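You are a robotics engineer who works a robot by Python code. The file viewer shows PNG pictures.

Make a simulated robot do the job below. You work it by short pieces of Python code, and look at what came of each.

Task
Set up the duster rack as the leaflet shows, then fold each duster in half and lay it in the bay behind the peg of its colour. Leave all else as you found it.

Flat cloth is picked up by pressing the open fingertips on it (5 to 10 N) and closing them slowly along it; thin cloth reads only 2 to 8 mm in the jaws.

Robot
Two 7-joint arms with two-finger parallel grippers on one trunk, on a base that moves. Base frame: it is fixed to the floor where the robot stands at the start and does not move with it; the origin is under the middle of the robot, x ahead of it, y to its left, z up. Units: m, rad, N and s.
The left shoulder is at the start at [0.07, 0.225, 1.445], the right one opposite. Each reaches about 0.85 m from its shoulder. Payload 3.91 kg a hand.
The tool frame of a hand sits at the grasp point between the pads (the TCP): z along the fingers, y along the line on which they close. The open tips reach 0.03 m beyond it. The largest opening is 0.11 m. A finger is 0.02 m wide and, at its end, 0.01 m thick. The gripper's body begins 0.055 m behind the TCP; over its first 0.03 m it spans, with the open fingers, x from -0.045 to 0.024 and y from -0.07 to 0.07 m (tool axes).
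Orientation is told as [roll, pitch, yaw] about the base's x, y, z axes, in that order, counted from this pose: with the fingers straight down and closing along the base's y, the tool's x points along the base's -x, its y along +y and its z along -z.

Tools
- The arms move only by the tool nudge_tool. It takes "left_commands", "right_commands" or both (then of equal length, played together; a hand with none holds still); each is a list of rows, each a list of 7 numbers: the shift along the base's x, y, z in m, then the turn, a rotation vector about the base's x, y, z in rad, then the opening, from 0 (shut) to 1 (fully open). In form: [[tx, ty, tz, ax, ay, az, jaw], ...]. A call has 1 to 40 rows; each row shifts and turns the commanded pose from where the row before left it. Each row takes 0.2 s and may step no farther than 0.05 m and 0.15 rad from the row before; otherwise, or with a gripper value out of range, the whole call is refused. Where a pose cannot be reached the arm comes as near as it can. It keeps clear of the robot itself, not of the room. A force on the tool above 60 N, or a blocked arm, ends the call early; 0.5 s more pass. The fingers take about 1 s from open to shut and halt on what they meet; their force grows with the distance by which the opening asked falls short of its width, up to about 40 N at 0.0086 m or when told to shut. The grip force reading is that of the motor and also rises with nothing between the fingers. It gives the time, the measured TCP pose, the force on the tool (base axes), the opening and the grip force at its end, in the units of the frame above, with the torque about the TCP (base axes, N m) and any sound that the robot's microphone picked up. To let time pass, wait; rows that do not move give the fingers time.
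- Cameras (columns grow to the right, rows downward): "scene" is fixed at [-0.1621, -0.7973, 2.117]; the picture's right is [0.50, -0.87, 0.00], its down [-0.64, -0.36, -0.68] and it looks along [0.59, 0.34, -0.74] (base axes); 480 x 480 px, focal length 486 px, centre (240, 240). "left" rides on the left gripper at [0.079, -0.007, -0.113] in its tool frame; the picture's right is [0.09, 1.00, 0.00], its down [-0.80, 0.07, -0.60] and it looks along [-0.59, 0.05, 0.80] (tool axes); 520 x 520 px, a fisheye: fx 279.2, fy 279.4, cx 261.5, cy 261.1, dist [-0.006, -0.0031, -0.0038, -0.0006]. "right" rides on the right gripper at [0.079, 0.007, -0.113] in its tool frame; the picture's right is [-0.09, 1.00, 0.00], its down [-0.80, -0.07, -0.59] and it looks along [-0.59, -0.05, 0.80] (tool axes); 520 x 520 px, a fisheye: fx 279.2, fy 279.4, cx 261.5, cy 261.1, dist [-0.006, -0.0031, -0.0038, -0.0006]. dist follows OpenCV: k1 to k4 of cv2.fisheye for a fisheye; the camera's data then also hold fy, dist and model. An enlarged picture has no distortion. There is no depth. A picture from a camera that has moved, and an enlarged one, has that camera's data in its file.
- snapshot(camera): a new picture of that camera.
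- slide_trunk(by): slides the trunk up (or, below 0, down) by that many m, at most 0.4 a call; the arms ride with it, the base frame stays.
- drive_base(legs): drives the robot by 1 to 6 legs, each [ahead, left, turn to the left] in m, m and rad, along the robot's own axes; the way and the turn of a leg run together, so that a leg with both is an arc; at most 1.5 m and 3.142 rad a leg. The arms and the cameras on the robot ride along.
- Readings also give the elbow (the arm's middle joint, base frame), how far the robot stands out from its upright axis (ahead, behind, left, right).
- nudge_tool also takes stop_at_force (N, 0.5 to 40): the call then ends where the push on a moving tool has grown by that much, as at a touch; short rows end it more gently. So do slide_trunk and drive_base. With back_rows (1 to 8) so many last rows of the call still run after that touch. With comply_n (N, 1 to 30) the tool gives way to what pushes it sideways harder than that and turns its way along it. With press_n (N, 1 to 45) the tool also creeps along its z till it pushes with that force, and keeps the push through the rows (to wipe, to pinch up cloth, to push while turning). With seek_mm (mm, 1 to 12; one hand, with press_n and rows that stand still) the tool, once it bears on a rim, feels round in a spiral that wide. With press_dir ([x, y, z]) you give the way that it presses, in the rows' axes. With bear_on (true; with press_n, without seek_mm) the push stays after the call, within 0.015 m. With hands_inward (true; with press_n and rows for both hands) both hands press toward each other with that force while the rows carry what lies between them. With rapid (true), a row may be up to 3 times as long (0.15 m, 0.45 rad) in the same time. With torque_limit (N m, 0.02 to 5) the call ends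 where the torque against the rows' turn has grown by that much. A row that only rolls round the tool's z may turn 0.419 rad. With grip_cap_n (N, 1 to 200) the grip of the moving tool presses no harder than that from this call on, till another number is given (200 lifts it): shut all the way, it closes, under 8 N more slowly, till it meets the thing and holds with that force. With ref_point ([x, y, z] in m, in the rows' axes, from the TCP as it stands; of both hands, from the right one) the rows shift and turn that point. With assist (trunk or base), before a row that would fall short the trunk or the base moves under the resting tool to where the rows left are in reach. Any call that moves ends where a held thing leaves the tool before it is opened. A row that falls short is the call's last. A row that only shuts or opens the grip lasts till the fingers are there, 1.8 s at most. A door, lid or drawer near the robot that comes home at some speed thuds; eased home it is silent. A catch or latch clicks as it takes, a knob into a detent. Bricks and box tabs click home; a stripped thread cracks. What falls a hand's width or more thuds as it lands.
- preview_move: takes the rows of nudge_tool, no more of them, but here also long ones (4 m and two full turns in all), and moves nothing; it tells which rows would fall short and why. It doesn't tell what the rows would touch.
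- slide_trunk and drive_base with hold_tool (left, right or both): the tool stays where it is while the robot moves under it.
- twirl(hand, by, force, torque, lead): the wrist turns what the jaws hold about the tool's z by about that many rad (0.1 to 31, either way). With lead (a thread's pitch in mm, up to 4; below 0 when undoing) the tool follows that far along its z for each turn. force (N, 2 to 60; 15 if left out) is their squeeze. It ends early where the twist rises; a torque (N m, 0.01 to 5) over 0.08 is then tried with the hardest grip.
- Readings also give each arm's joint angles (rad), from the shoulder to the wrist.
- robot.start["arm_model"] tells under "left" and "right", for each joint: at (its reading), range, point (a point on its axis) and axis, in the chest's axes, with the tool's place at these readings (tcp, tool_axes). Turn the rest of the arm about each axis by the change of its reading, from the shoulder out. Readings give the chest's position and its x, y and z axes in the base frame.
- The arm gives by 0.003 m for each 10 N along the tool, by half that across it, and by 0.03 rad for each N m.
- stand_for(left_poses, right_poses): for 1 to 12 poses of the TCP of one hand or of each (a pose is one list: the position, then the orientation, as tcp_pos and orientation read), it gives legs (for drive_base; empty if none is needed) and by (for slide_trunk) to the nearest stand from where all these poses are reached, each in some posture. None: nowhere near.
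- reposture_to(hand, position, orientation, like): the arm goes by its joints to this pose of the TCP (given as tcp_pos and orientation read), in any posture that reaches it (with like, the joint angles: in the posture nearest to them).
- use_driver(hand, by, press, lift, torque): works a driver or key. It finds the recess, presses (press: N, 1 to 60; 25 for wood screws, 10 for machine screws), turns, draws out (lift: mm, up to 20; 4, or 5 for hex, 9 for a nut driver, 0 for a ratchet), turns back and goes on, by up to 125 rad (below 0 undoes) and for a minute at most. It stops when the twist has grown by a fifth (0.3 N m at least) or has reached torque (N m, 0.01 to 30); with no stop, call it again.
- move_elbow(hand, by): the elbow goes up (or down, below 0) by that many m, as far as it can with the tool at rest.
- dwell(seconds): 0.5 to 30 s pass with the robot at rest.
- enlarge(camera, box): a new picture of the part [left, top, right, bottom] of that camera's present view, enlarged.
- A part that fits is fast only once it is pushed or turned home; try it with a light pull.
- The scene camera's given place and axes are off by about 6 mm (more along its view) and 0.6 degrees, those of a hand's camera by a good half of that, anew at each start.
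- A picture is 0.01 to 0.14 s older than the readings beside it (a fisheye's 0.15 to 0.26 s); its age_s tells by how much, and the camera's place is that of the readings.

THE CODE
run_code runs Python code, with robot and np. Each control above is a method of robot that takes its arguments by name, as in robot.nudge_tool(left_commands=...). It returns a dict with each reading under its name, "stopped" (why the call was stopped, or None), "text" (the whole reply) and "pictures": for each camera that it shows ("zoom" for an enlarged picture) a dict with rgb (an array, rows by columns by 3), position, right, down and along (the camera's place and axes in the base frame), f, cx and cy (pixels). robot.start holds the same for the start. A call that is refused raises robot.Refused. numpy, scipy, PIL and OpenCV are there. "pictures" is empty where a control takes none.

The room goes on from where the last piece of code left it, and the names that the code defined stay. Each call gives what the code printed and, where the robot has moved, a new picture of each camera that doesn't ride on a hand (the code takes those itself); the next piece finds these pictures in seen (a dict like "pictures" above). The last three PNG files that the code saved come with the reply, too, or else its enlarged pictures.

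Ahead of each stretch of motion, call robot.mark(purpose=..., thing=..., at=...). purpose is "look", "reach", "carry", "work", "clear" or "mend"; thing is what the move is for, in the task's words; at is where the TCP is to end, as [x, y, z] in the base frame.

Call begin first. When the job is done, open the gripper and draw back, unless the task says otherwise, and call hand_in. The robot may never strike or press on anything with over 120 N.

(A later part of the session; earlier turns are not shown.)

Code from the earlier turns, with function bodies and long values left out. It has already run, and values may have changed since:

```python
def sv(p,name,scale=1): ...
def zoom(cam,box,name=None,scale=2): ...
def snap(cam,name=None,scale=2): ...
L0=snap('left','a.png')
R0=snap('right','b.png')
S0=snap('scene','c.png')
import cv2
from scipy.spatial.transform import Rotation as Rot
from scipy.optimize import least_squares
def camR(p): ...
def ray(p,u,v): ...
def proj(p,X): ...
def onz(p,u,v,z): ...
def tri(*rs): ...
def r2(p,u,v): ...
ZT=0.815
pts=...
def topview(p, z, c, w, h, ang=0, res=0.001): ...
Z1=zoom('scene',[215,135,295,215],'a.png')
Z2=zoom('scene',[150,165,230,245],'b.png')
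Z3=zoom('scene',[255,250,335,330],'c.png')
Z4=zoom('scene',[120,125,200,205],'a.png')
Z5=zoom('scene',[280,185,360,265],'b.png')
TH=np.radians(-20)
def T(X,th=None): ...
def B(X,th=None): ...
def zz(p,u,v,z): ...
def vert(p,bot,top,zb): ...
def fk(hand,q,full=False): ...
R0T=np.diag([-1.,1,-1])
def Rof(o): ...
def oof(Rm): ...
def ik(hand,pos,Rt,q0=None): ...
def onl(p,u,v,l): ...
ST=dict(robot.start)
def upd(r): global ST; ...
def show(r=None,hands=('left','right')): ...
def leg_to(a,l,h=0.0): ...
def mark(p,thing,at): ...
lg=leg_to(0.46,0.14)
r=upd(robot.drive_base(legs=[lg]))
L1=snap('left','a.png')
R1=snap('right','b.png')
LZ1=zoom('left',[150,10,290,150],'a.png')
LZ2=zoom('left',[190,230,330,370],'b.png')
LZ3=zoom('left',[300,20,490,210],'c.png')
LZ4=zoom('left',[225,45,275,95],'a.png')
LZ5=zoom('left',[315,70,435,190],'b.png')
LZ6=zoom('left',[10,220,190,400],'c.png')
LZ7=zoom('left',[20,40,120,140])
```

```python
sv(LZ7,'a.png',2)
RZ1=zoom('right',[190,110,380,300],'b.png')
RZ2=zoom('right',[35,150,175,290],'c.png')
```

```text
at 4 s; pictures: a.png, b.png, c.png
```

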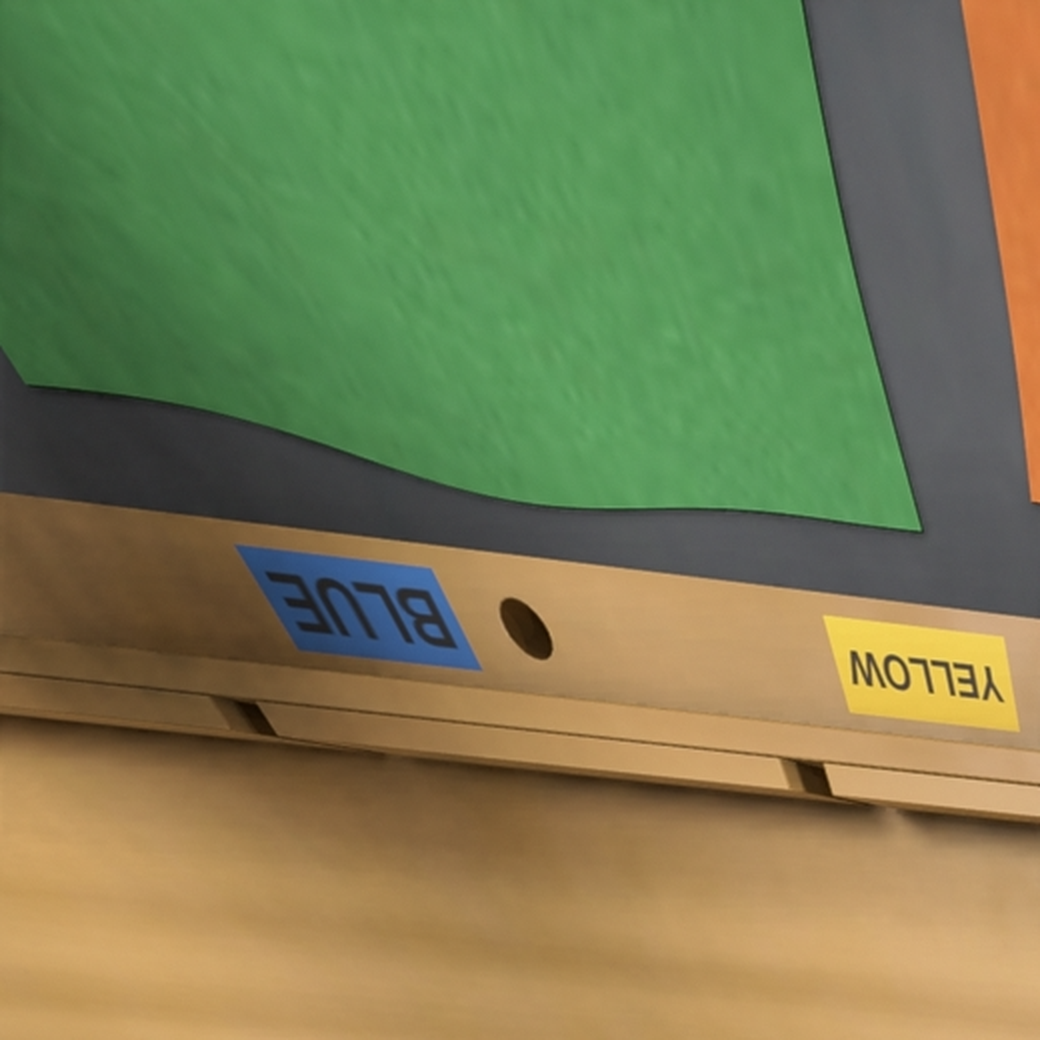

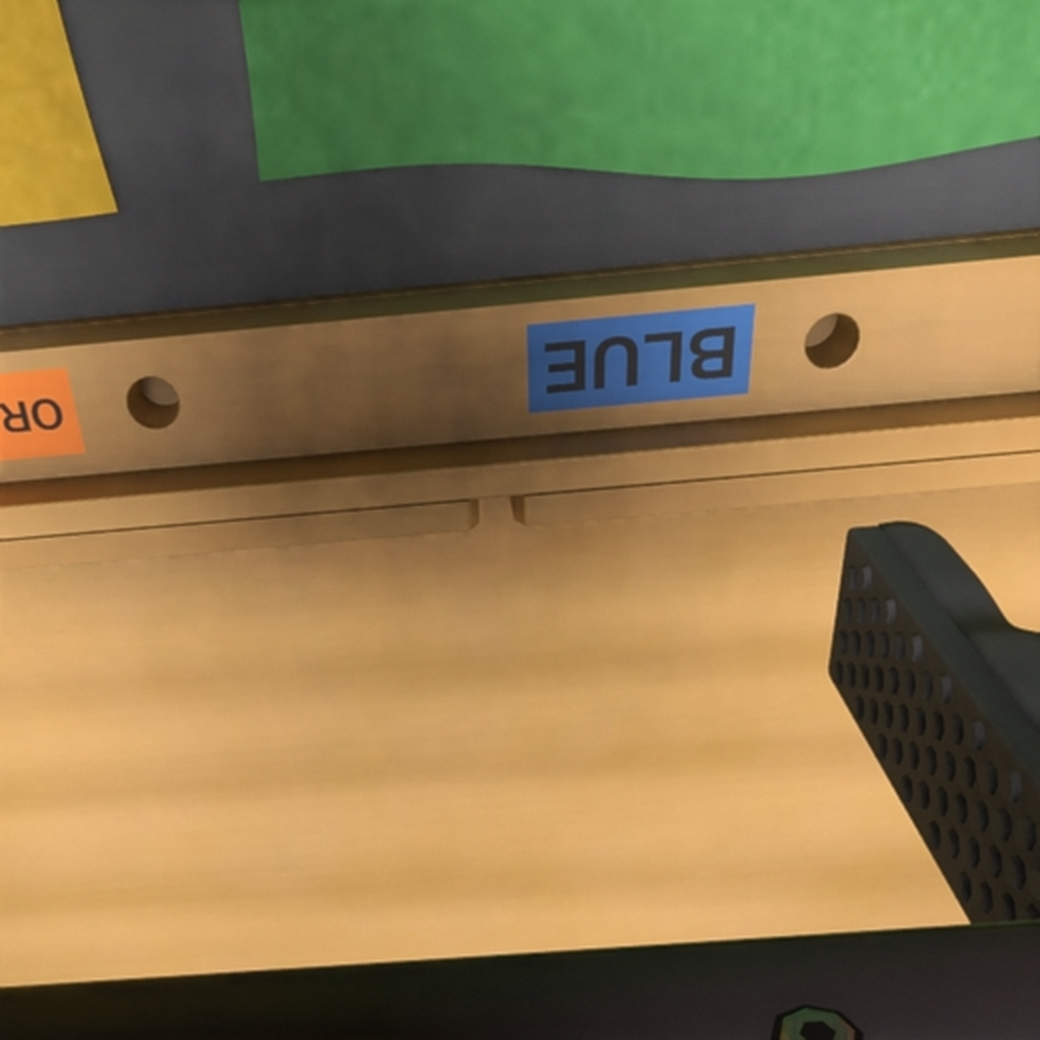

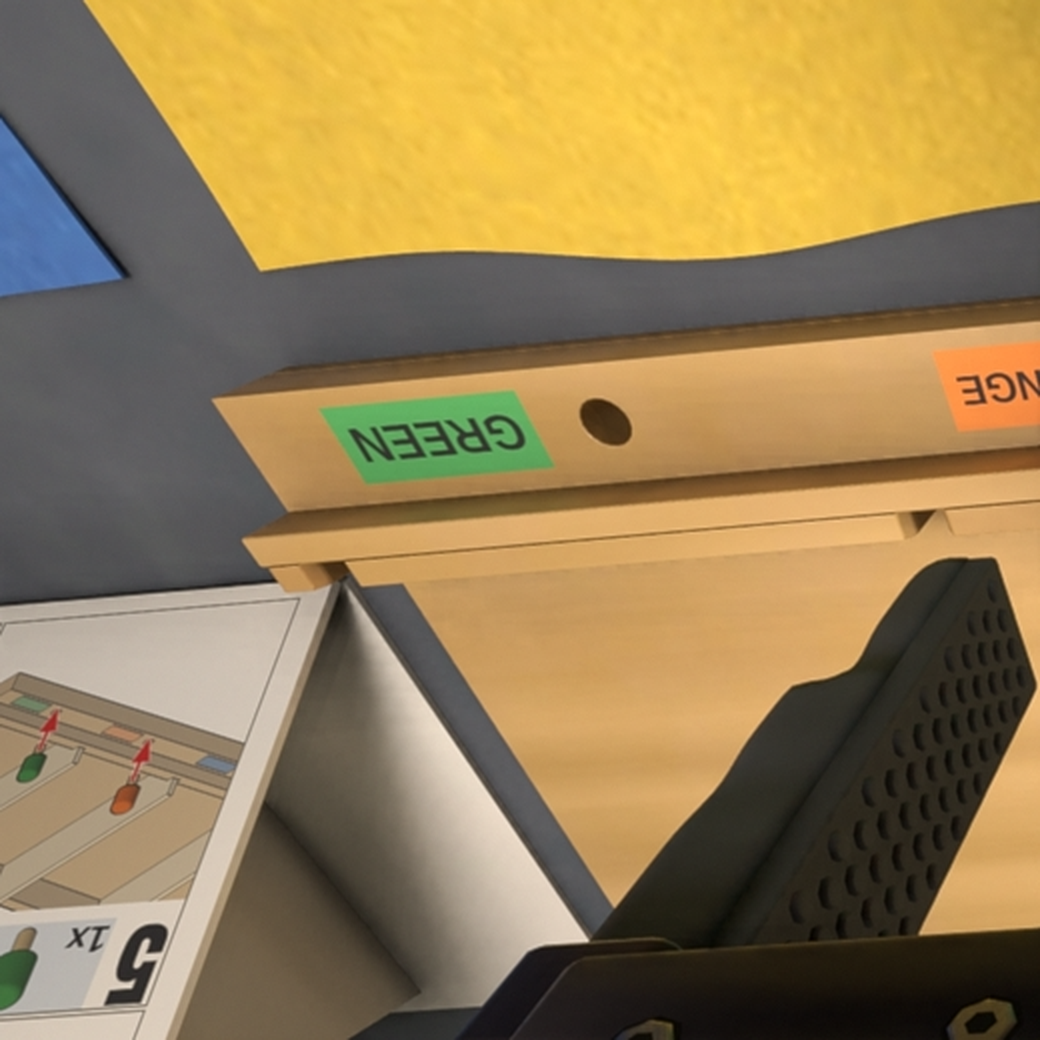

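```python
PR={} # name:(init,sigma)
def par(n,v,s=1.0): PR[n]=(v,s)
for n,v in dict(ra=1.0,rl=0.094,ryaw=0,zt=0.815,Hi=0.141,Hs=0.151,hf=0.006,hr=0.046,hl=0.025,Lf=0.194,W=0.358,hu=-0.176,hv=0.0,sw=0.0047,ch=0.003,tr=0.008,
  lu1=-0.187,lu2=-0.165,lv1=-0.02,lv2=-0.07,Ld=0.298,dh=0.06,dt=0.007,sf=0.005,syaw=0).items(): par(n,v,0.05)
par('P',0.17,0.001)
for i,l in enumerate((0.707,0.661,0.616,0.570,0.525)): par(f'da{i+1}',0.869,0.05); par(f'dl{i+1}',l,0.05)
for k in ('oFL oFR oBL oBR gFL gFR gBL gBR yFL yFR yBL yBR bFL bFR bBL bBR').split():
    X=T(onz(S0,pts[k][0]/2,pts[k][1]/2,ZT)); par(k+'a',X[0],0.05); par(k+'l',X[1],0.05)
for c,(sp,sr) in dict(scene=(0.006,0.008),left=(0.003,0.005),right=(0.003,0.005)).items():
    for i in range(3): par(f'{c}p{i}',0,sp); par(f'{c}r{i}',0,sr)
def RK(p,u,v,h):
    c,s=np.cos(p['ryaw']),np.sin(p['ryaw']); return np.array([p['ra']+c*u-s*v,p['rl']+s*u+c*v,p['zt']+h])
def DV(p,i,u,v,h):
    c,s=np.cos(p['syaw']),np.sin(p['syaw']); return np.array([p[f'da{i}']+c*u-s*v,p[f'dl{i}']+s*u+c*v,p['zt']+p['sf']+h])
OBS=[]
def ob(pic,cam,view,sig,items):
    if view:
        for i in range(3):
            if f'{view}p{i}' not in PR: par(f'{view}p{i}',0,0.0008); par(f'{view}r{i}',0,0.0015)
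    for e,uv in items: OBS.append((pic,cam,view,sig,e,compile(e,'e','eval'),np.array(uv)/2))
def evalpt(code,p):
    env=dict(p); env.update(R=lambda u,v,h:RK(p,u,v,h),D=lambda i,u,v,h:DV(p,i,u,v,h),C=lambda k:np.array([p[k+'a'],p[k+'l'],p['zt']+0.002]),
      F=lambda k:np.array([p[k+'a'],p[k+'l'],p[k+'z']]))
    return eval(code,env)
def corr(pic,cam,view=None,p=None):
    p=p or SOL; q=dict(pic); Rc=camR(pic); U,_,Vt=np.linalg.svd(Rc); Rc=U@Vt
    dp=np.array([p[f'{cam}p{i}'] for i in range(3)]); dr=np.array([p[f'{cam}r{i}'] for i in range(3)])
    if view and f'{view}p0' in p: dp=dp+[p[f'{view}p{i}'] for i in range(3)]; dr=dr+[p[f'{view}r{i}'] for i in range(3)]
    q['position']=pic['position']+Rc@dp; Rn=Rc@cv2.Rodrigues(dr)[0]
    q['right'],q['down'],q['along']=Rn.T; return q
def hole(i): return f'R(hu,({1.5-i})*P+hv,hl)'
def lab(i,w): return f"R({'lu1' if w[0]=='F' else 'lu2'},({1.5-i})*P+{'lv1' if w[1]=='L' else 'lv2'},hl)"
ob(Z1,'scene',None,1.5,[('R(Hi,2*P+sw,hf)',(228,387)),('R(Hi,2*P-sw,hf)',(243,402)),('R(Hi,P+sw,hf)',(552,633)),('R(Hi,P-sw,hf)',(569,648)),('R(Hi,sw,hf)',(905,902)),('R(Hi,-sw,hf)',(924,918)),
 ('R(Hi,P+sw,hr-ch)',(554,549)),('R(Hs+tr,W,hr)',(237,269)),('D(5,Ld,0,dh)',(131,108.5)),('D(5,Ld,-dt/2,0)',(139,251)),('D(4,Ld,0,dh)',(51.5,49.5))])
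ob(Z5,'scene',None,1.5,[('R(Hi,sw,hf)',(123,302)),('R(Hi,-sw,hf)',(144,319)),('R(Hi,-P+sw,hf)',(513,597)),('R(Hi,-P-sw,hf)',(534,616))])
ob(Z2,'scene',None,1.0,[(hole(0),(408,531)),(hole(1),(740,830)),('R(-Lf,W,hl)',(185,386)),(lab(0,'BL'),(473,548)),(lab(0,'FL'),(418,578)),(lab(0,'FR'),(526,674)),(lab(0,'BR'),(579,642)),
 (lab(1,'BL'),(808,850)),(lab(1,'FL'),(754,882)),("C('oBR')",(321,681)),("C('gBL')",(413,731)),('R(-Hs-tr,W,hr)',(262,302))])
ob(Z3,'scene',None,1.0,[(hole(3),(251,507)),(lab(3,'BL'),(329,531)),(lab(3,'FL'),(275,572)),(lab(3,'FR'),(418,701)),(lab(3,'BR'),(473,659)),('R(-Lf,-W,hl)',(476,781)),("C('yBR')",(371,861)),('R(-Lf,-W,0)',(470,835))])
ob(Z4,'scene',None,1.5,[('D(5,0,0,dh)',(568,580)),('D(4,0,0,dh)',(490.5,513)),('D(3,0,0,dh)',(414,446)),('D(2,0,0,dh)',(338.5,383.5)),('D(1,0,0,dh)',(266.5,320.5)),
 ('D(5,0,-dt/2,0)',(589,721)),('D(4,0,-dt/2,0)',(514,655)),('D(3,0,-dt/2,0)',(439,588)),('D(2,0,-dt/2,0)',(368,525)),('D(1,0,-dt/2,0)',(298,461)),("C('oBL')",(268,732))])
ob(S0,'scene',None,1.0,[(f"C('{k}')",pts[k]) for k in pts if k[0] in 'ogyb' and len(k)==3])
ob(LZ1,'left','L1',1.0,[(hole(0),(289,371)),(lab(0,'FL'),(174,280)),(lab(0,'BL'),(200,436)),('R(-Lf,W,hl)',(805,321)),("C('oBR')",(220,58)),("C('gBL')",(39,106))])
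ob(LZ4,'left','L1',2.5,[('R(-Hi,2*P-sw-ch,hr)',(362,570)),('R(-Hi,2*P-sw,hr-ch)',(404,580)),('R(-Hi,2*P-sw,hf)',(433,614)),('R(-Hi,2*P+sw,hr-ch)',(540,593)),('R(-Hi,2*P+sw,hf)',(555,628)),('R(-Hi,2*P+sw+ch,hr)',(575,591)),
 ('R(-Hs,2*P-sw,hr-ch)',(411,436)),('R(-Hs,2*P+sw,hr-ch)',(545,450)),('R(-Hs,2*P-sw,hf)',(440,480)),('R(-Hs-tr,W,hr)',(754,283))])
ob(LZ2,'left','L1',1.0,[('R(Hi,2*P-sw,hf)',(333,369)),('R(Hi,2*P+sw,hf)',(373,372)),('R(Hs,2*P+sw,hf)',(370,398)),('R(Hi,2*P-sw,hr-ch)',(319,474)),('R(Hi,2*P+sw,hr-ch)',(365,478)),('R(Hi,2*P-sw-ch,hr)',(307,485)),
 ('R(Hi,2*P+sw+ch,hr)',(374,489)),('R(Hs,2*P-sw-ch,hr)',(305,513)),('R(Hs,2*P+sw+ch,hr)',(372,517)),('R(Hs+tr,W,hr)',(424,550)),('D(5,Ld,-dt/2,0)',(720,481)),('D(4,Ld,-dt/2,0)',(917,494))])
ob(LZ5,'left','L1',1.0,[('D(5,0,0,dh)',(210,421)),('D(4,0,0,dh)',(500,451)),('D(3,0,0,dh)',(785,480)),('D(5,0,-dt/2,0)',(104,414)),('D(4,0,-dt/2,0)',(343,438)),('D(3,0,-dt/2,0)',(578,463)),('D(5,0,dt/2,dh)',(234,423)),('D(4,0,dt/2,dh)',(524,453))])
ob(LZ3,'left','L1',1.0,[('D(5,0,0,dh)',(100,749)),('D(4,0,0,dh)',(207,760)),('D(3,0,0,dh)',(311,771)),('D(2,0,0,dh)',(413,782)),('D(1,0,0,dh)',(514,792)),("C('oBL')",(270,531))])
ob(LZ6,'left','L1',1.5,[('R(Hi,P+sw,hf)',(484,282)),('R(Hi,sw,hf)',(106,259))])
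ob(LZ7,'left','L1',1.0,[(hole(1),(526,629)),(lab(1,'FL'),(432,569)),(lab(1,'BL'),(482,670)),(lab(1,'FR'),(236,545)),(lab(1,'BR'),(298,650)),(lab(0,'FL'),(1003,637)),(lab(0,'BL'),(1020,732)),(lab(0,'FR'),(823,615)),(lab(0,'BR'),(849,712)),("C('gBL')",(922,531)),("C('gBR')",(28,385))])
ob(RZ1,'right','R1',1.0,[(hole(1),(832,340)),(hole(2),(153,402)),(lab(1,'FL'),(755,304)),(lab(1,'BL'),(748,393)),(lab(1,'FR'),(527,325)),(lab(1,'BR'),(529,412)),(lab(2,'FL'),(66,367)),(lab(2,'BL'),(85,453)),("C('gBR')",(260,181)),("C('yBL')",(118,211))])
ob(RZ2,'right','R1',1.0,[(hole(3),(606,422)),(lab(3,'FL'),(513,391)),(lab(3,'BL'),(554,467)),(lab(3,'FR'),(320,408)),(lab(3,'BR'),(365,484)),(lab(2,'FR'),(933,352)),(lab(2,'BR'),(957,431)),('R(-Lf,-W,hl)',(212,399)),("C('yBR')",(260,271)),("C('bBL')",(124,277))])
ob(R1,'right','R1',1.0,[(hole(0),(917,330)),("C('oBR')",(891,259)),("C('gBL')",(849,266)),('R(-Lf,W,hl)',(1008,323))])
ob(L0,'left','L0',1.0,[("C('oFL')",(577,575)),("C('oFR')",(263,447)),("C('gFL')",(212,437)),(hole(1),(90,640))])
ob(R0,'right','R0',1.0,[("C('gFR')",(452,495)),("C('yFL')",(396,486)),("C('yFR')",(119,428)),("C('bFL')",(85,418)),("C('bBL')",(127,617))])
SOL={}
def solve(verbose=True):
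    global SOL,SD
    names=list(PR); x0=np.array([PR[n][0] for n in names]); sg=np.array([PR[n][1] for n in names])
    xi=np.array([SOL.get(n,PR[n][0]) for n in names])
    def f(x):
        p=dict(zip(names,x)); cache={}; pc={}; out=[]
        for pic,cam,view,sig,e,code,uv in OBS:
            k=id(pic)
            if k not in cache: cache[k]=corr(pic,cam,view,p)
            if e not in pc: pc[e]=B(evalpt(code,p))
            out.append((proj(cache[k],pc[e])-uv)/sig)
        return np.r_[np.concatenate(out),(x-x0)/sg]
    s=least_squares(f,xi,x_scale=np.minimum(sg,0.005),max_nfev=12)
    SOL=dict(zip(names,s.x)); SD=dict(zip(names,np.sqrt(np.diag(np.linalg.inv(s.jac.T@s.jac)))))
    res=s.fun[:2*len(OBS)].reshape(-1,2)
    if verbose:
        print('rms',res.std())
        for o,rr in zip(OBS,res):
            if np.abs(rr).max()>2.2: print('  out',o[2],o[4],o[6]*2,rr.round(1))
        print(' '.join(f'{n}={SOL[n]:.4f}({SD[n]*1000:.1f})' for n in names if not(n[0] in 'ogyb' and len(n)==4 and n[1] in 'FB')))
import time; t0=time.time(); solve(); print(time.time()-t0)
```

```text
rms 8.09883419684923
  out None R(Hi,2*P+sw,hf) [228. 387.] [-11.5  -3.8]
  out None R(Hi,2*P-sw,hf) [243. 402.] [-12.9  -6. ]
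  out None R(Hi,P+sw,hf) [552. 633.] [-10.6  -5.1]
  out None R(Hi,P-sw,hf) [569. 648.] [-12.2  -7.1]
  out None R(Hi,sw,hf) [905. 902.] [-7.3 -5.2]
  out None R(Hi,-sw,hf) [924. 918.] [-9.1 -7.2]
  out None R(Hi,P+sw,hr-ch) [554. 549.] [-11.2   2.6]
  out None R(Hs+tr,W,hr) [237. 269.] [-9.8  1.6]
  out None D(5,Ld,0,dh) [131.  108.5] [ 1.9 14.6]
  out None D(5,Ld,-dt/2,0) [139. 251.] [ 3.6 11.6]
  out None D(4,Ld,0,dh) [51.5 49.5] [ 1.6 15.4]
  out None R(Hi,sw,hf) [123. 302.] [-6.6 -5.2]
  out None R(Hi,-sw,hf) [144. 319.] [-9.1 -7.5]
  out None R(Hi,-P+sw,hf) [513. 597.] [-1.4 -3.4]
  out None R(Hi,-P-sw,hf) [534. 616.] [-3.4 -6. ]
  out None R(-Lf,W,hl) [185. 386.] [4.3 5.4]
  out None R(lu2,(1.5)*P+lv1,hl) [473. 548.] [2.9 0.3]
  out None R(lu1,(1.5)*P+lv2,hl) [526. 674.] [-3.3 -2.5]
  out None C('oBR') [321. 681.] [-3.4  1.7]
  out None C('gBL') [413. 731.] [-2.8  0.7]
  out None R(-Hs-tr,W,hr) [262. 302.] [  8.3 -25.8]
  out None R(hu,(-1.5)*P+hv,hl) [251. 507.] [2.6 2. ]
  out None R(lu2,(-1.5)*P+lv1,hl) [329. 531.] [6.5 2.6]
  out None R(lu1,(-1.5)*P+lv1,hl) [275. 572.] [1.8 3.2]
  out None R(lu1,(-1.5)*P+lv2,hl) [418. 701.] [1.6 3.7]
  out None R(lu2,(-1.5)*P+lv2,hl) [473. 659.] [6.  2.7]
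  out None R(-Lf,-W,hl) [476. 781.] [2.5 6.9]
  out None C('yBR') [371. 861.] [-1.4  2.3]
  out None R(-Lf,-W,0) [470. 835.] [2.8 9.8]
  out None D(5,0,0,dh) [568. 580.] [ 6.2 -0.3]
  out None D(4,0,0,dh) [490.5 513. ] [6.7 0.6]
  out None D(3,0,0,dh) [414. 446.] [6.  1.6]
  out None D(2,0,0,dh) [338.5 383.5] [4.3 0.4]
  out None D(1,0,0,dh) [266.5 320.5] [3.8 0.4]
  out None D(5,0,-dt/2,0) [589. 721.] [ 7.9 -2. ]
  out None D(4,0,-dt/2,0) [514. 655.] [ 8.  -1.6]
  out None D(3,0,-dt/2,0) [439. 588.] [ 7.1 -0.8]
  out None D(2,0,-dt/2,0) [368. 525.] [ 4.3 -2.1]
  out None D(1,0,-dt/2,0) [298. 461.] [ 3.4 -2.1]
  out None C('oBL') [268. 732.] [-3.3  2.2]
  out L1 R(hu,(1.5)*P+hv,hl) [289. 371.] [7.5 3.2]
  out L1 R(lu1,(1.5)*P+lv1,hl) [174. 280.] [8.7 5.9]
  out L1 R(lu2,(1.5)*P+lv1,hl) [200. 436.] [5.8 2.1]
  out L1 R(-Lf,W,hl) [805. 321.] [-6.8  4.4]
  out L1 R(-Hi,2*P-sw-ch,hr) [362. 570.] [ 3.7 -2.7]
  out L1 R(-Hi,2*P-sw,hr-ch) [404. 580.] [ 4.6 -1.9]
  out L1 R(-Hi,2*P-sw,hf) [433. 614.] [0.2 5. ]
  out L1 R(-Hi,2*P+sw,hr-ch) [540. 593.] [-3.5 -2.2]
  out L1 R(-Hi,2*P+sw,hf) [555. 628.] [-6.9  4.3]
  out L1 R(-Hi,2*P+sw+ch,hr) [575. 591.] [-1.4 -2.5]
  out L1 R(-Hs,2*P-sw,hr-ch) [411. 436.] [ 4.2 -1.7]
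  out L1 R(-Hs,2*P+sw,hr-ch) [545. 450.] [-3.2 -2.2]
  out L1 R(-Hs,2*P-sw,hf) [440. 480.] [-0.3  6. ]
  out L1 R(-Hs-tr,W,hr) [754. 283.] [-2.7 -7.3]
  out L1 R(Hi,2*P-sw,hf) [333. 369.] [-6.8  7.8]
  out L1 R(Hi,2*P+sw,hf) [373. 372.] [-10.4   6.9]
  out L1 R(Hs,2*P+sw,hf) [370. 398.] [-9.6  9.2]
  out L1 R(Hi,2*P-sw,hr-ch) [319. 474.] [-2.9 -4.2]
  out L1 R(Hi,2*P+sw,hr-ch) [365. 478.] [-8.5 -5.6]
  out L1 R(Hi,2*P-sw-ch,hr) [307. 485.] [-5.6 -4.9]
  out L1 R(Hi,2*P+sw+ch,hr) [374. 489.] [-5.  -5.7]
  out L1 R(Hs,2*P-sw-ch,hr) [305. 513.] [-5.1 -3. ]
  out L1 R(Hs,2*P+sw+ch,hr) [372. 517.] [-4.8 -3.8]
  out L1 R(Hs+tr,W,hr) [424. 550.] [-5.6  1.8]
  out L1 D(5,Ld,-dt/2,0) [720. 481.] [-0.4  5. ]
  out L1 D(4,Ld,-dt/2,0) [917. 494.] [8.4 1.9]
  out L1 D(5,0,0,dh) [210. 421.] [ 4.1 -5.7]
  out L1 D(4,0,0,dh) [500. 451.] [ 0.8 -5.7]
  out L1 D(3,0,0,dh) [785. 480.] [ 1.7 -7.9]
  out L1 D(5,0,-dt/2,0) [104. 414.] [-1.1 10.9]
  out L1 D(4,0,-dt/2,0) [343. 438.] [-2.2 11.2]
  out L1 D(3,0,-dt/2,0) [578. 463.] [0.7 8.8]
  out L1 D(5,0,dt/2,dh) [234. 423.] [ 3.3 -5.2]
  out L1 D(4,0,dt/2,dh) [524. 453.] [-0.4 -5.2]
  out L1 D(5,0,0,dh) [100. 749.] [ 1.7 -2.4]
  out L1 D(4,0,0,dh) [207. 760.] [ 0.3 -2.4]
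  out L1 D(3,0,0,dh) [311. 771.] [ 1.  -3.4]
  out L1 D(2,0,0,dh) [413. 782.] [ 3.9 -4. ]
  out L1 D(1,0,0,dh) [514. 792.] [ 3.2 -3.3]
  out L1 C('oBL') [270. 531.] [-1.   2.2]
  out L1 R(Hi,P+sw,hf) [484. 282.] [92.8 10.6]
  out L1 R(Hi,sw,hf) [106. 259.] [66.3 12.1]
  out L1 R(hu,(0.5)*P+hv,hl) [526. 629.] [-3.2 -4.2]
  out L1 R(lu1,(0.5)*P+lv1,hl) [432. 569.] [-3.1 -3.5]
  out L1 R(lu2,(0.5)*P+lv1,hl) [482. 670.] [-5.8 -3.5]
  out L1 R(lu1,(0.5)*P+lv2,hl) [236. 545.] [-6.6 -5.7]
  out L1 R(lu2,(0.5)*P+lv2,hl) [298. 650.] [-9.3 -5.7]
  out L1 R(lu1,(1.5)*P+lv1,hl) [1003.  637.] [5.7 3.5]
  out L1 R(lu2,(1.5)*P+lv1,hl) [1020.  732.] [3.4 1.1]
  out L1 R(lu1,(1.5)*P+lv2,hl) [823. 615.] [8.2 2.3]
  out L1 R(lu2,(1.5)*P+lv2,hl) [849. 712.] [5.9 0.5]
  out L1 C('gBR') [ 28. 385.] [-7.4  0. ]
  out R1 R(hu,(-0.5)*P+hv,hl) [153. 402.] [-2.4 -0.4]
  out R1 R(lu1,(-0.5)*P+lv1,hl) [ 66. 367.] [-2.7  0.3]
  out R1 R(lu2,(-0.5)*P+lv1,hl) [ 85. 453.] [-2.4 -0.2]
  out R1 C('gBR') [260. 181.] [7.7 4.6]
  out R1 R(hu,(-1.5)*P+hv,hl) [606. 422.] [-2.7 -0.5]
  out R1 R(lu2,(-1.5)*P+lv2,hl) [365. 484.] [ 2.5 -0.2]
  out R1 R(-Lf,-W,hl) [212. 399.] [-2.7 -2.9]
  out L0 R(hu,(0.5)*P+hv,hl) [ 90. 640.] [-4.5  8.2]
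  out R0 C('bBL') [127. 617.] [ 2.9 -1.3]
ra=0.9955(2.2) rl=0.0942(2.1) ryaw=-0.0174(2.3) zt=0.7939(2.4) Hi=0.1285(0.4) Hs=0.1358(0.4) hf=0.0383(0.7) hr=0.0664(0.7) hl=0.0255(0.3) Lf=0.1846(0.5) W=0.3697(1.0) hu=-0.1672(0.5) hv=0.0020(0.3) sw=0.0031(0.1) ch=0.0029(0.2) tr=0.0100(0.2) lu1=-0.1777(0.5) lu2=-0.1553(0.4) lv1=-0.0189(0.2) lv2=-0.0743(0.3) Ld=0.2860(1.0) dh=0.0551(0.6) dt=0.0074(0.4) sf=0.0149(0.8) syaw=-0.0358(2.8) P=0.1770(0.5) da1=0.8878(2.8) dl1=0.7423(3.0) da2=0.8869(2.7) dl2=0.6916(2.9) da3=0.8869(2.6) dl3=0.6392(2.7) da4=0.8871(2.5) dl4=0.5897(2.6) da5=0.8865(2.4) dl5=0.5422(2.5) scenep0=0.0539(3.6) scener0=0.0510(1.6) scenep1=0.0971(3.2) scener1=-0.0294(2.0) scenep2=0.0284(3.8) scener2=0.0053(2.0) leftp0=0.0010(2.3) leftr0=0.0888(2.4) leftp1=0.0178(2.2) leftr1=0.0276(1.9) leftp2=-0.0010(2.2) leftr2=0.0333(2.3) rightp0=0.0046(2.0) rightr0=0.0085(4.1) rightp1=-0.0063(2.2) rightr1=-0.0091(2.3) rightp2=-0.0175(2.1) rightr2=0.0082(2.4) L1p0=0.0005(0.8) L1r0=0.0122(1.4) L1p1=-0.0011(0.7) L1r1=0.0051(1.4) L1p2=0.0011(0.8) L1r2=0.0066(1.4) R1p0=0.0001(0.8) R1r0=0.0012(1.4) R1p1=-0.0010(0.7) R1r1=-0.0021(1.4) R1p2=-0.0017(0.8) R1r2=0.0014(1.4) L0p0=-0.0004(0.8) L0r0=-0.0042(1.4) L0p1=0.0024(0.8) L0r1=-0.0026(1.4) L0p2=-0.0012(0.8) L0r2=-0.0036(1.4) R0p0=0.0002(0.8) R0r0=-0.0005(1.4) R0p1=0.0006(0.8) R0r1=0.0013(1.4) R0p2=0.0005(0.8) R0r2=-0.0006(1.4)
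13.906759977340698
at 4 s; pictures: none, as the robot has not moved
```

```python
OBS=[o for o in OBS if o[0] is not LZ6]
ob(LZ6,'left','L1',1.5,[('R(Hi,sw,hf)',(484,282)),('R(Hi,-P+sw,hf)',(106,259))])
SOL={}; solve()
```

```text
rms 0.43590395570977347
  out None R(Hi,P+sw,hr-ch) [554. 549.] [0.2 2.5]
ra=1.0272(2.2) rl=0.0935(2.1) ryaw=-0.0024(2.4) zt=0.7917(2.4) Hi=0.1455(0.4) Hs=0.1531(0.5) hf=0.0091(0.7) hr=0.0459(0.7) hl=0.0285(0.3) Lf=0.1950(0.6) W=0.3604(0.9) hu=-0.1795(0.5) hv=0.0002(0.3) sw=0.0045(0.1) ch=0.0025(0.2) tr=0.0090(0.3) lu1=-0.1901(0.5) lu2=-0.1685(0.5) lv1=-0.0200(0.2) lv2=-0.0756(0.3) Ld=0.3036(1.1) dh=0.0596(0.6) dt=0.0072(0.4) sf=0.0101(0.8) syaw=-0.0023(2.8) P=0.1714(0.4) da1=0.8969(2.7) dl1=0.7083(3.0) da2=0.8967(2.7) dl2=0.6623(2.8) da3=0.8964(2.5) dl3=0.6167(2.7) da4=0.8962(2.5) dl4=0.5709(2.5) da5=0.8960(2.4) dl5=0.5251(2.5) scenep0=0.0051(3.6) scener0=-0.0010(1.6) scenep1=-0.0004(3.3) scener1=0.0095(2.0) scenep2=0.0025(3.9) scener2=-0.0024(2.0) leftp0=0.0012(2.3) leftr0=0.0090(2.2) leftp1=-0.0031(2.2) leftr1=0.0009(2.0) leftp2=-0.0016(2.2) leftr2=0.0036(2.3) rightp0=-0.0013(2.0) rightr0=-0.0006(4.1) rightp1=0.0021(2.2) rightr1=0.0021(2.3) rightp2=0.0002(2.1) rightr2=-0.0011(2.4) L1p0=-0.0000(0.8) L1r0=0.0009(1.4) L1p1=-0.0003(0.7) L1r1=-0.0001(1.4) L1p2=-0.0002(0.8) L1r2=0.0005(1.4) R1p0=-0.0002(0.8) R1r0=0.0002(1.4) R1p1=-0.0001(0.7) R1r1=-0.0001(1.4) R1p2=0.0000(0.8) R1r2=0.0002(1.4) L0p0=0.0001(0.8) L0r0=-0.0001(1.4) L0p1=0.0001(0.8) L0r1=0.0002(1.4) L0p2=0.0001(0.8) L0r2=-0.0002(1.4) R0p0=0.0001(0.8) R0r0=-0.0002(1.4) R0p1=0.0002(0.8) R0r1=0.0003(1.4) R0p2=-0.0000(0.8) R0r2=-0.0003(1.4)
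at 4 s; pictures: none, as the robot has not moved
```

```python
from scipy.spatial.transform import Slerp
RZT=Rot.from_euler('z',TH).as_matrix()
JAW={'left':1.0,'right':1.0}
def cur(h): return T(ST[h+'_tcp_pos']), RZT.T@Rof(ST[h+'_orientation'])
def asR(o): 
    o=np.array(o,float); return o if o.shape==(3,3) else Rof(o)
def dense(h,wps,blend=0.04,start=None):
    p0,Rr=start or cur(h); P=[np.array(p0)]; Q=[Rr]; J=[JAW[h]]
    for w in wps:
        P.append(np.array(w[0],float) if w[0] is not None else P[-1]); Q.append(asR(w[1]) if len(w)>1 and w[1] is not None else Q[-1]); J.append(w[2] if len(w)>2 and w[2] is not None else J[-1])
    n=len(P)-1; s=np.linspace(0,n,n*100+1); P=np.array(P)
    X=np.stack([np.interp(s,np.arange(n+1),P[:,k]) for k in range(3)],1)
    for i in range(1,n):
        l0=np.linalg.norm(P[i]-P[i-1]); l1=np.linalg.norm(P[i+1]-P[i])
        if min(l0,l1)<1e-4: continue
        b=blend[i-1] if hasattr(blend,'__len__') else blend
        d=min(b,0.49*l0,0.49*l1)
        if d<1e-4: continue
        f0,f1=d/l0,d/l1; A=P[i]+(P[i-1]-P[i])*f0; C=P[i]+(P[i+1]-P[i])*f1
        m=(s>=i-f0)&(s<=i+f1); t=np.where(s[m]<i,(s[m]-(i-f0))/f0/2,0.5+(s[m]-i)/f1/2)[:,None]
        X[m]=(1-t)**2*A+2*t*(1-t)*P[i]+t**2*C
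    Rs=Slerp(np.arange(n+1),Rot.from_matrix(np.array(Q)))(s)
    return X,Rs,np.interp(s,np.arange(n+1),J)
def cost(D,step,rstep):
    X,Rs,J=D
    return np.maximum(np.maximum(np.linalg.norm(np.diff(X,axis=0),axis=1)/step,(Rs[1:]*Rs[:-1].inv()).magnitude()/rstep),np.abs(np.diff(J))/0.25)+1e-9
def profile(Ltot,n=None):
    if n is None:
        n=1
        while True:
            w=np.minimum(1,np.minimum((np.arange(n)+1)/2.5,(n-np.arange(n))/3.0))
            if w.sum()>=Ltot or (Ltot<0.4): break
            n+=1
    w=np.minimum(1,np.minimum((np.arange(n)+1)/2.5,(n-np.arange(n))/3.0))
    return np.r_[0,np.cumsum(w)/w.sum()]
def torows(D,idx):
    X,Rs,J=D; k=np.arange(len(X))
    Xs=np.stack([np.interp(idx,k,X[:,j]) for j in range(3)],1); Q=Slerp(k,Rs)(np.clip(idx,0,k[-1])); Js=np.interp(idx,k,J)
    return [[*map(float,B(Xs[i+1]-Xs[i])),*map(float,B((Q[i+1]*Q[i].inv()).as_rotvec())),float(np.clip(Js[i+1],0,1))] for i in range(len(idx)-1)]
def plan(left=None,right=None,step=0.045,rstep=0.13,blend=0.04,sync=False):
    Ds={h:dense(h,w,blend) for h,w in (('left',left),('right',right)) if w}
    cs={h:cost(D,step,rstep) for h,D in Ds.items()}
    if sync and len(Ds)==2:
        c=np.maximum(cs['left'],cs['right']); cs={h:c for h in Ds}
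    pr=profile(max(c.sum() for c in cs.values()))
    out={}
    for h,D in Ds.items():
        cc=np.r_[0,np.cumsum(cs[h])]; out[h+'_commands']=torows(D,np.interp(pr*cc[-1],cc,np.arange(len(cc))))
    return out
def run(rows,quiet=False,**kw):
    r=upd(robot.nudge_tool(**rows,**kw))
    for h in ('left','right'):
        if h+'_commands' in rows: JAW[h]=rows[h+'_commands'][-1][6]
    if not quiet: show(r,[h for h in ('left','right') if h+'_commands' in rows])
    return r
def go(left=None,right=None,step=0.045,rstep=0.13,blend=0.04,sync=False,quiet=False,**kw):
    return run(plan(left,right,step,rstep,blend,sync),quiet,**kw)
def pv(left=None,right=None,**kw):
    rows=plan(left,right,**kw); print(len(list(rows.values())[0]),'rows:',robot.preview_move(**rows)['text'])
def chestpos(P,base=None,cz=None):
    b=base or list(T([*ST['robot x, y, heading'][:2],0])[:2]); cz=cz or ST['chest position'][2]
    return np.array([P[0]-b[0],P[1]-b[1],P[2]-cz])
for P in ([0.997,0.708,0.856],[0.997,0.708,0.94],[0.975,0.436,0.856],[0.975,0.0935,0.856],[0.975,0.0935,0.93]):
    q,e=ik('left',chestpos(P,cz=1.245),R0T); print(P,q.round(2),round(e,4))
PARK=([0.85,-0.16,1.25],[0,-0.75,0.6])
pv(right=[PARK])
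q,e=ik('right',chestpos(PARK[0]),Rof(PARK[1])); print(q,e,fk('right',q,True)[2][3])
```

```text
[0.997, 0.708, 0.856] [ 0.69  0.42  0.44  0.83  0.25 -1.62 -0.85] 0.0
[0.997, 0.708, 0.94] [ 0.72  0.46  0.37  0.99  0.3  -1.84 -0.87] 0.0
[0.975, 0.436, 0.856] [ 0.3   0.15 -0.04  1.53  0.53 -1.88 -0.52] 0.0
[0.975, 0.0935, 0.856] [ 0.53 -0.26 -0.65  1.16  0.72 -1.78 -0.02] 0.0
[0.975, 0.0935, 0.93] [ 0.6  -0.21 -0.68  1.31  0.6  -1.98  0.11] 0.0
10 rows: right hand would fall short: row 2, 3, 4, 5, 6, 7, 8, 9, 10 (row 2: the arm would meet the robot's body; short by 0.01 m and 0.035 rad; another posture of the arm reaches the last pose; with assist the robot looks for a place from which the rows are in reach)
[ 0.0554 -0.3714  0.399   2.4815  0.6059 -1.9771 -1.5678] 0.03881209152370326 [ 0.1004 -0.1242 -0.2805]
at 4 s; pictures: scene
```

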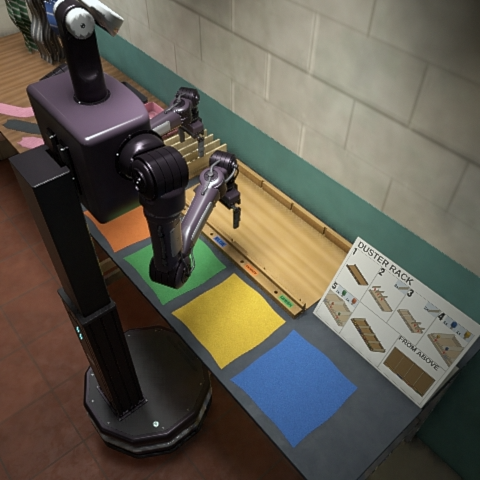

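```python
for cz in (1.285,1.27):
  for P in ([0.997,0.708,0.856],[0.997,0.708,0.94],[0.975,0.436,0.94],[0.975,0.0935,0.856],[0.975,0.0935,0.93]):
    q,e=ik('left',chestpos(P,cz=cz),R0T); print(cz,P,q.round(2),round(e,4))
for PK in (([0.85,-0.15,1.17],[0,-0.7,0.5]),([0.87,-0.14,1.17],[0,-0.7,0.4]),([0.88,-0.14,1.2],[0,-0.7,0.35])):
    pv(right=[PK]); q,e=ik('right',chestpos(PK[0]),Rof(PK[1])); print(q,e,fk('right',q,True)[2][3])
```

```text
1.285 [0.997, 0.708, 0.856] [ 0.7   0.42  0.46  0.7   0.2  -1.5  -0.81] 0.0
1.285 [0.997, 0.708, 0.94] [ 0.7   0.44  0.4   0.93  0.29 -1.74 -0.87] 0.0
1.285 [0.975, 0.436, 0.94] [ 0.33  0.13  0.03  1.63  0.29 -1.98 -0.34] 0.0
1.285 [0.975, 0.0935, 0.856] [ 0.5  -0.31 -0.59  1.05  0.74 -1.64 -0.08] 0.0
1.285 [0.975, 0.0935, 0.93] [ 0.56 -0.23 -0.68  1.23  0.69 -1.88  0.03] 0.0
1.27 [0.997, 0.708, 0.856] [ 0.7   0.41  0.45  0.75  0.22 -1.55 -0.83] 0.0
1.27 [0.997, 0.708, 0.94] [ 0.7   0.45  0.39  0.96  0.29 -1.78 -0.87] 0.0
1.27 [0.975, 0.436, 0.94] [ 0.34  0.05  0.15  1.65  0.   -1.98 -0.16] 0.0078
1.27 [0.975, 0.0935, 0.856] [ 0.51 -0.29 -0.62  1.09  0.74 -1.7  -0.06] 0.0
1.27 [0.975, 0.0935, 0.93] [ 0.58 -0.22 -0.69  1.26  0.67 -1.92  0.05] 0.0
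9 rows: right hand would fall short: row 3, 4, 5, 6, 7, 8, 9 (row 3: the arm would meet the robot's body; short by 0.023 m and 0.087 rad; another posture of the arm reaches the last pose; with assist the robot looks for a place from which the rows are in reach)
[-0.026  -0.3714  0.4126  2.3777  0.8392 -1.9089 -1.7736] 3.554131650630514e-05 [ 0.0773 -0.1244 -0.2825]
8 rows: right hand would fall short: row 3, 4, 5, 6, 7, 8 (row 3: the arm would meet the robot's body; short by 0.029 m and 0.105 rad; another posture of the arm reaches the last pose; with assist the robot looks for a place from which the rows are in reach)
[-0.0399 -0.3714  0.314   2.3638  0.8595 -1.7799 -1.6445] 4.366812377808944e-05 [ 0.0741 -0.1227 -0.282 ]
8 rows: right hand would fall short: row 3, 4, 5, 6, 7, 8 (row 3: the arm would meet the robot's body; short by 0.042 m and 0.122 rad; another posture of the arm reaches the last pose; with assist the robot looks for a place from which the rows are in reach)
[-0.0106 -0.3714  0.315   2.4041  0.5992 -1.7888 -1.3401] 3.382230760310157e-05 [ 0.0824 -0.1227 -0.2816]
at 4 s; pictures: scene
```

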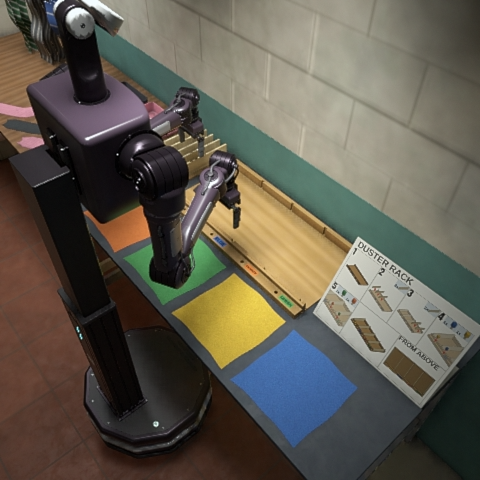

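```python
for PK in (([0.82,-0.26,1.10],[0,0,0]),([0.84,-0.26,1.10],[0,-0.3,0.0]),([0.84,-0.26,1.10],[0,-0.4,0.4])):
    pv(right=[PK]); q,e=ik('right',chestpos(PK[0]),Rof(PK[1])); print(q,e,fk('right',q,True)[2][3])
pv(left=[([0.997,0.708,1.06],[0,0,0],0.25)])
for cz in (1.305,):
  for P in ([0.997,0.708,0.856],[0.997,0.708,0.94],[0.975,0.436,0.935],[0.975,0.0935,0.856],[0.975,0.0935,0.93]):
    q,e=ik('left',chestpos(P,cz=cz),R0T); print(cz,P,q.round(2),round(e,4))
```

```text
10 rows: right hand would fall short: row 2, 3, 4, 5, 6, 7, 8, 9, 10 (row 2: the arm would meet the robot's body; short by 0.01 m and 0.0 rad; another posture of the arm reaches the last pose; with assist the robot looks for a place from which the rows are in reach)
[-0.0556 -0.0297  0.5264  2.0742  0.     -1.9771 -0.5271] 0.014595203098203283 [ 0.067  -0.2269 -0.3004]
10 rows: right hand would fall short: row 3, 4, 5, 6, 7, 8, 9, 10 (row 3: the arm would meet the robot's body; short by 0.028 m and 0.035 rad; another posture of the arm reaches the last pose; with assist the robot looks for a place from which the rows are in reach)
[ 0.006  -0.2467  0.6795  2.1544 -0.0115 -1.7748 -0.705 ] 1.6615128335656144e-05 [ 0.0837 -0.1647 -0.2935]
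10 rows: right hand would fall short: row 2, 3, 4, 5, 6, 7, 8, 9, 10 (row 2: the arm would meet the robot's body; short by 0.011 m and 0.017 rad; another posture of the arm reaches the last pose; with assist the robot looks for a place from which the rows are in reach)
[ 0.2023 -0.3695  0.9079  2.1195 -0.0051 -1.8493 -1.3179] 2.1943880315950232e-05 [ 0.1358 -0.1322 -0.2766]
8 rows: every row is in reach
1.305 [0.997, 0.708, 0.856] [ 0.72  0.42  0.47  0.61  0.17 -1.43 -0.79] 0.0
1.305 [0.997, 0.708, 0.94] [ 0.69  0.43  0.42  0.89  0.27 -1.69 -0.86] 0.0
1.305 [0.975, 0.436, 0.935] [ 0.32  0.17 -0.05  1.57  0.52 -1.93 -0.5 ] 0.0
1.305 [0.975, 0.0935, 0.856] [ 0.49 -0.33 -0.55  0.99  0.74 -1.57 -0.1 ] 0.0
1.305 [0.975, 0.0935, 0.93] [ 0.54 -0.24 -0.67  1.19  0.71 -1.82 -0.  ] 0.0
at 4 s; pictures: scene
```

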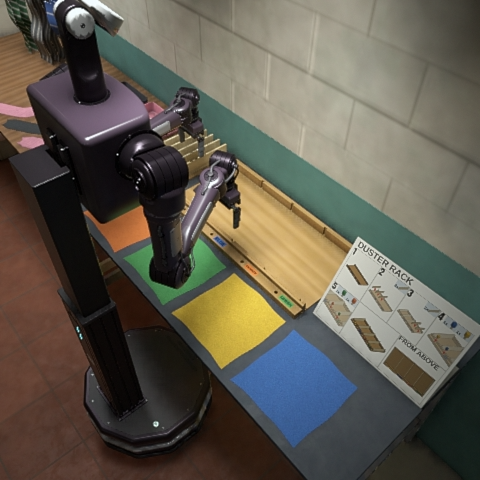

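```python
p,_=cur('right')
for d,o in (([0,-0.3,0],[0,0,0]),([0,0,0.07],[0,0,0]),([0.1,-0.3,0],[0,0,0]),([0.1,-0.3,0.06],[0,0,0]),([0.06,-0.3,0.06],[0,-0.5,0]),([0.06,-0.3,0.06],[0,-0.5,-0.3]),([0.04,-0.33,0.05],[0,0,-0.5]),([0,-0.1,0],[0,0,0])):
    print(d,o,end=' '); pv(right=[(p+d,o)])
```

```text
[0, -0.3, 0] [0, 0, 0] 9 rows: right hand would fall short: row 3, 4, 5, 6, 7, 8, 9 (row 3: the arm would meet the robot's body; short by 0.038 m and 0.0 rad; another posture of the arm reaches the last pose; with assist the robot looks for a place from which the rows are in reach)
[0, 0, 0.07] [0, 0, 0] 4 rows: right hand would fall short: row 3, 4 (row 3: the arm would meet the robot's body; short by 0.017 m and 0.0 rad; another posture of the arm reaches the last pose; with assist the robot looks for a place from which the rows are in reach)
[0.1, -0.3, 0] [0, 0, 0] 9 rows: right hand would fall short: row 2, 3, 4, 5, 6, 7, 8, 9 (row 2: the arm would meet the robot's body; short by 0.012 m and 0.0 rad; another posture of the arm reaches the last pose; with assist the robot looks for a place from which the rows are in reach)
[0.1, -0.3, 0.06] [0, 0, 0] 9 rows: right hand would fall short: row 2, 3, 4, 5, 6, 7, 8, 9 (row 2: the arm would meet the robot's body; short by 0.012 m and 0.0 rad; another posture of the arm reaches the last pose; with assist the robot looks for a place from which the rows are in reach)
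[0.06, -0.3, 0.06] [0, -0.5, 0] 9 rows: right hand would fall short: row 5, 7 (row 5: the arm would meet the robot's body; short by 0.019 m and 0.035 rad; another posture of the arm reaches the last pose; with assist the robot looks for a place from which the rows are in reach)
[0.06, -0.3, 0.06] [0, -0.5, -0.3] 9 rows: every row is in reach
[0.04, -0.33, 0.05] [0, 0, -0.5] 10 rows: right hand would fall short: row 3, 4, 5, 6, 7, 8, 9, 10 (row 3: the arm would meet the robot's body; short by 0.02 m and 0.035 rad; another posture of the arm reaches the last pose; with assist the robot looks for a place from which the rows are in reach)
[0, -0.1, 0] [0, 0, 0] 5 rows: right hand would fall short: row 3, 4, 5 (row 3: the arm would meet the robot's body; short by 0.02 m and 0.0 rad; another posture of the arm reaches the last pose; with assist the robot looks for a place from which the rows are in reach)
at 4 s; pictures: scene
```

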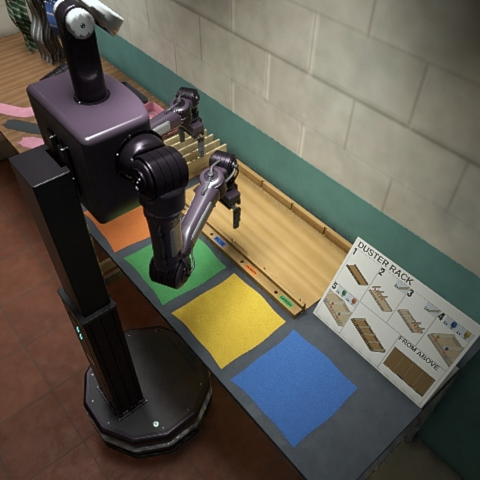

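```python
def pvl(**hw):
    rows={}
    for h,wps in hw.items():
        p,Rr=cur(h); rr=[]
        for w in wps:
            p2=np.array(w[0],float); R2=asR(w[1]); rr.append([*map(float,B(p2-p)),*map(float,B(Rot.from_matrix(R2@Rr.T).as_rotvec())),0.3]); p,Rr=p2,R2
        rows[h+'_commands']=rr
    try: return robot.preview_move(**rows)['text']
    except robot.Refused as e: return 'refused '+str(e)
for dz,pt in ((0.14,0),(0.12,0),(0.12,-0.2),(0.10,-0.25),(0.12,-0.3)):
    o=[0,pt,0]; W=[]
    for lp,ls in ((0.708,0.436),(0.662,0.265),(0.617,0.0935)):
        W+=[([0.997,lp,0.925+dz],o),([0.997,lp,0.856+dz],o),([0.997,lp,0.93+dz],o),([0.975,ls,0.93+dz],o),([0.975,ls,0.855+dz],o),([0.975,ls,0.925+dz],o)]
    print(dz,pt,pvl(left=W))
```

```text
0.14 0 left hand would fall short: row 4, 5, 6, 7, 10, 11, 12, 13, 16, 17, 18 (row 4: the arm would meet the robot's body; short by 0.074 m and 0.0 rad; another posture of the arm reaches the last pose; with assist the robot looks for a place from which the rows are in reach)
0.12 0 left hand would fall short: row 4, 6, 10, 11, 12, 13, 16, 17, 18 (row 4: the arm would meet the robot's body; short by 0.044 m and 0.0 rad; another posture of the arm reaches the last pose; with assist the robot looks for a place from which the rows are in reach)
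0.12 -0.2 left hand would fall short: row 10, 12, 16, 18 (row 10: the arm would meet the robot's body; short by 0.1 m and 0.0 rad; another posture of the arm reaches the last pose; with assist the robot looks for a place from which the rows are in reach)
0.1 -0.25 left hand would fall short: row 16 (row 16: the arm would meet the other arm; short by 0.064 m and 0.0 rad; another posture of the arm reaches the last pose; with assist the robot looks for a place from which the rows are in reach)
0.12 -0.3 left hand would fall short: row 16 (row 16: the arm would meet the other arm; short by 0.059 m and 0.0 rad; another posture of the arm reaches the last pose; with assist the robot looks for a place from which the rows are in reach)
at 4 s; pictures: scene
```

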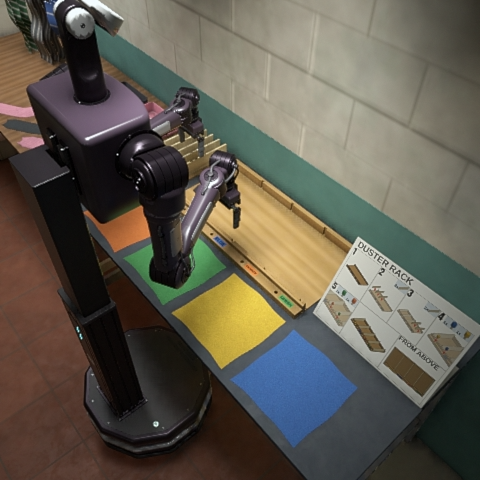

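```python
PT=-0.3; OD=[0,PT,-0.0023]
Lw=[([0.995,0.708,1.015],OD,0.25)]; Rw=[([0.88,-0.22,1.08],[0,-0.5,-0.3])]
rows=plan(Lw,Rw); t=robot.preview_move(**rows)['text']; print(t)
if 'every row' in t:
    mark('reach','divider of the duster rack',[0.997,0.708,0.856])
    run(rows)
    r=upd(robot.slide_trunk(by=-0.10)); show(r)
    L2=snap('left','a.png')
```

```text
every row is in reach
t 6.6 stopped: None
left T [0.992  0.7071 1.0149] rpy [-0.002  -0.299  -0.0049] F [-0.4 -0.4 -0.8] M [0.02 0.03 0.03] gap 0.0273 0.1 q [ 0.54  0.21  0.81  1.09  0.18 -1.41 -1.  ]
right T [ 0.8796 -0.2221  1.0815] rpy [-0.003  -0.5    -0.2979] F [0.6 0.3 0. ] M [-0.04 -0.01  0.01] gap 0.11 0.0 q [-0.21 -0.19  0.43  2.17 -0.04 -1.41 -0.14]
base [0.4585 0.1384] -0.0049 chest z 1.4451
  > left joints allow a turn about the tool's z of: [4.014, -6.283]
  > right joints allow a turn about the tool's z of: [0.0, -5.061]
t 8.3 stopped: None
left T [0.9926 0.7063 0.9147] rpy [-0.002  -0.299  -0.0049] F [-0.5  0.   0.4] M [-0.02  0.03 -0.04] gap 0.0273 0.1 q [ 0.55  0.21  0.81  1.09  0.21 -1.41 -1.03]
right T [ 0.8815 -0.2211  0.9827] rpy [ 0.     -0.499  -0.3009] F [-1.  -0.5 -0.1] M [-0.02  0.02  0.  ] gap 0.11 0.1 q [-0.2  -0.19  0.44  2.17 -0.11 -1.41 -0.09]
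base [0.4585 0.1384] -0.0049 chest z 1.3446
at 8 s; pictures: scene, a.png
```

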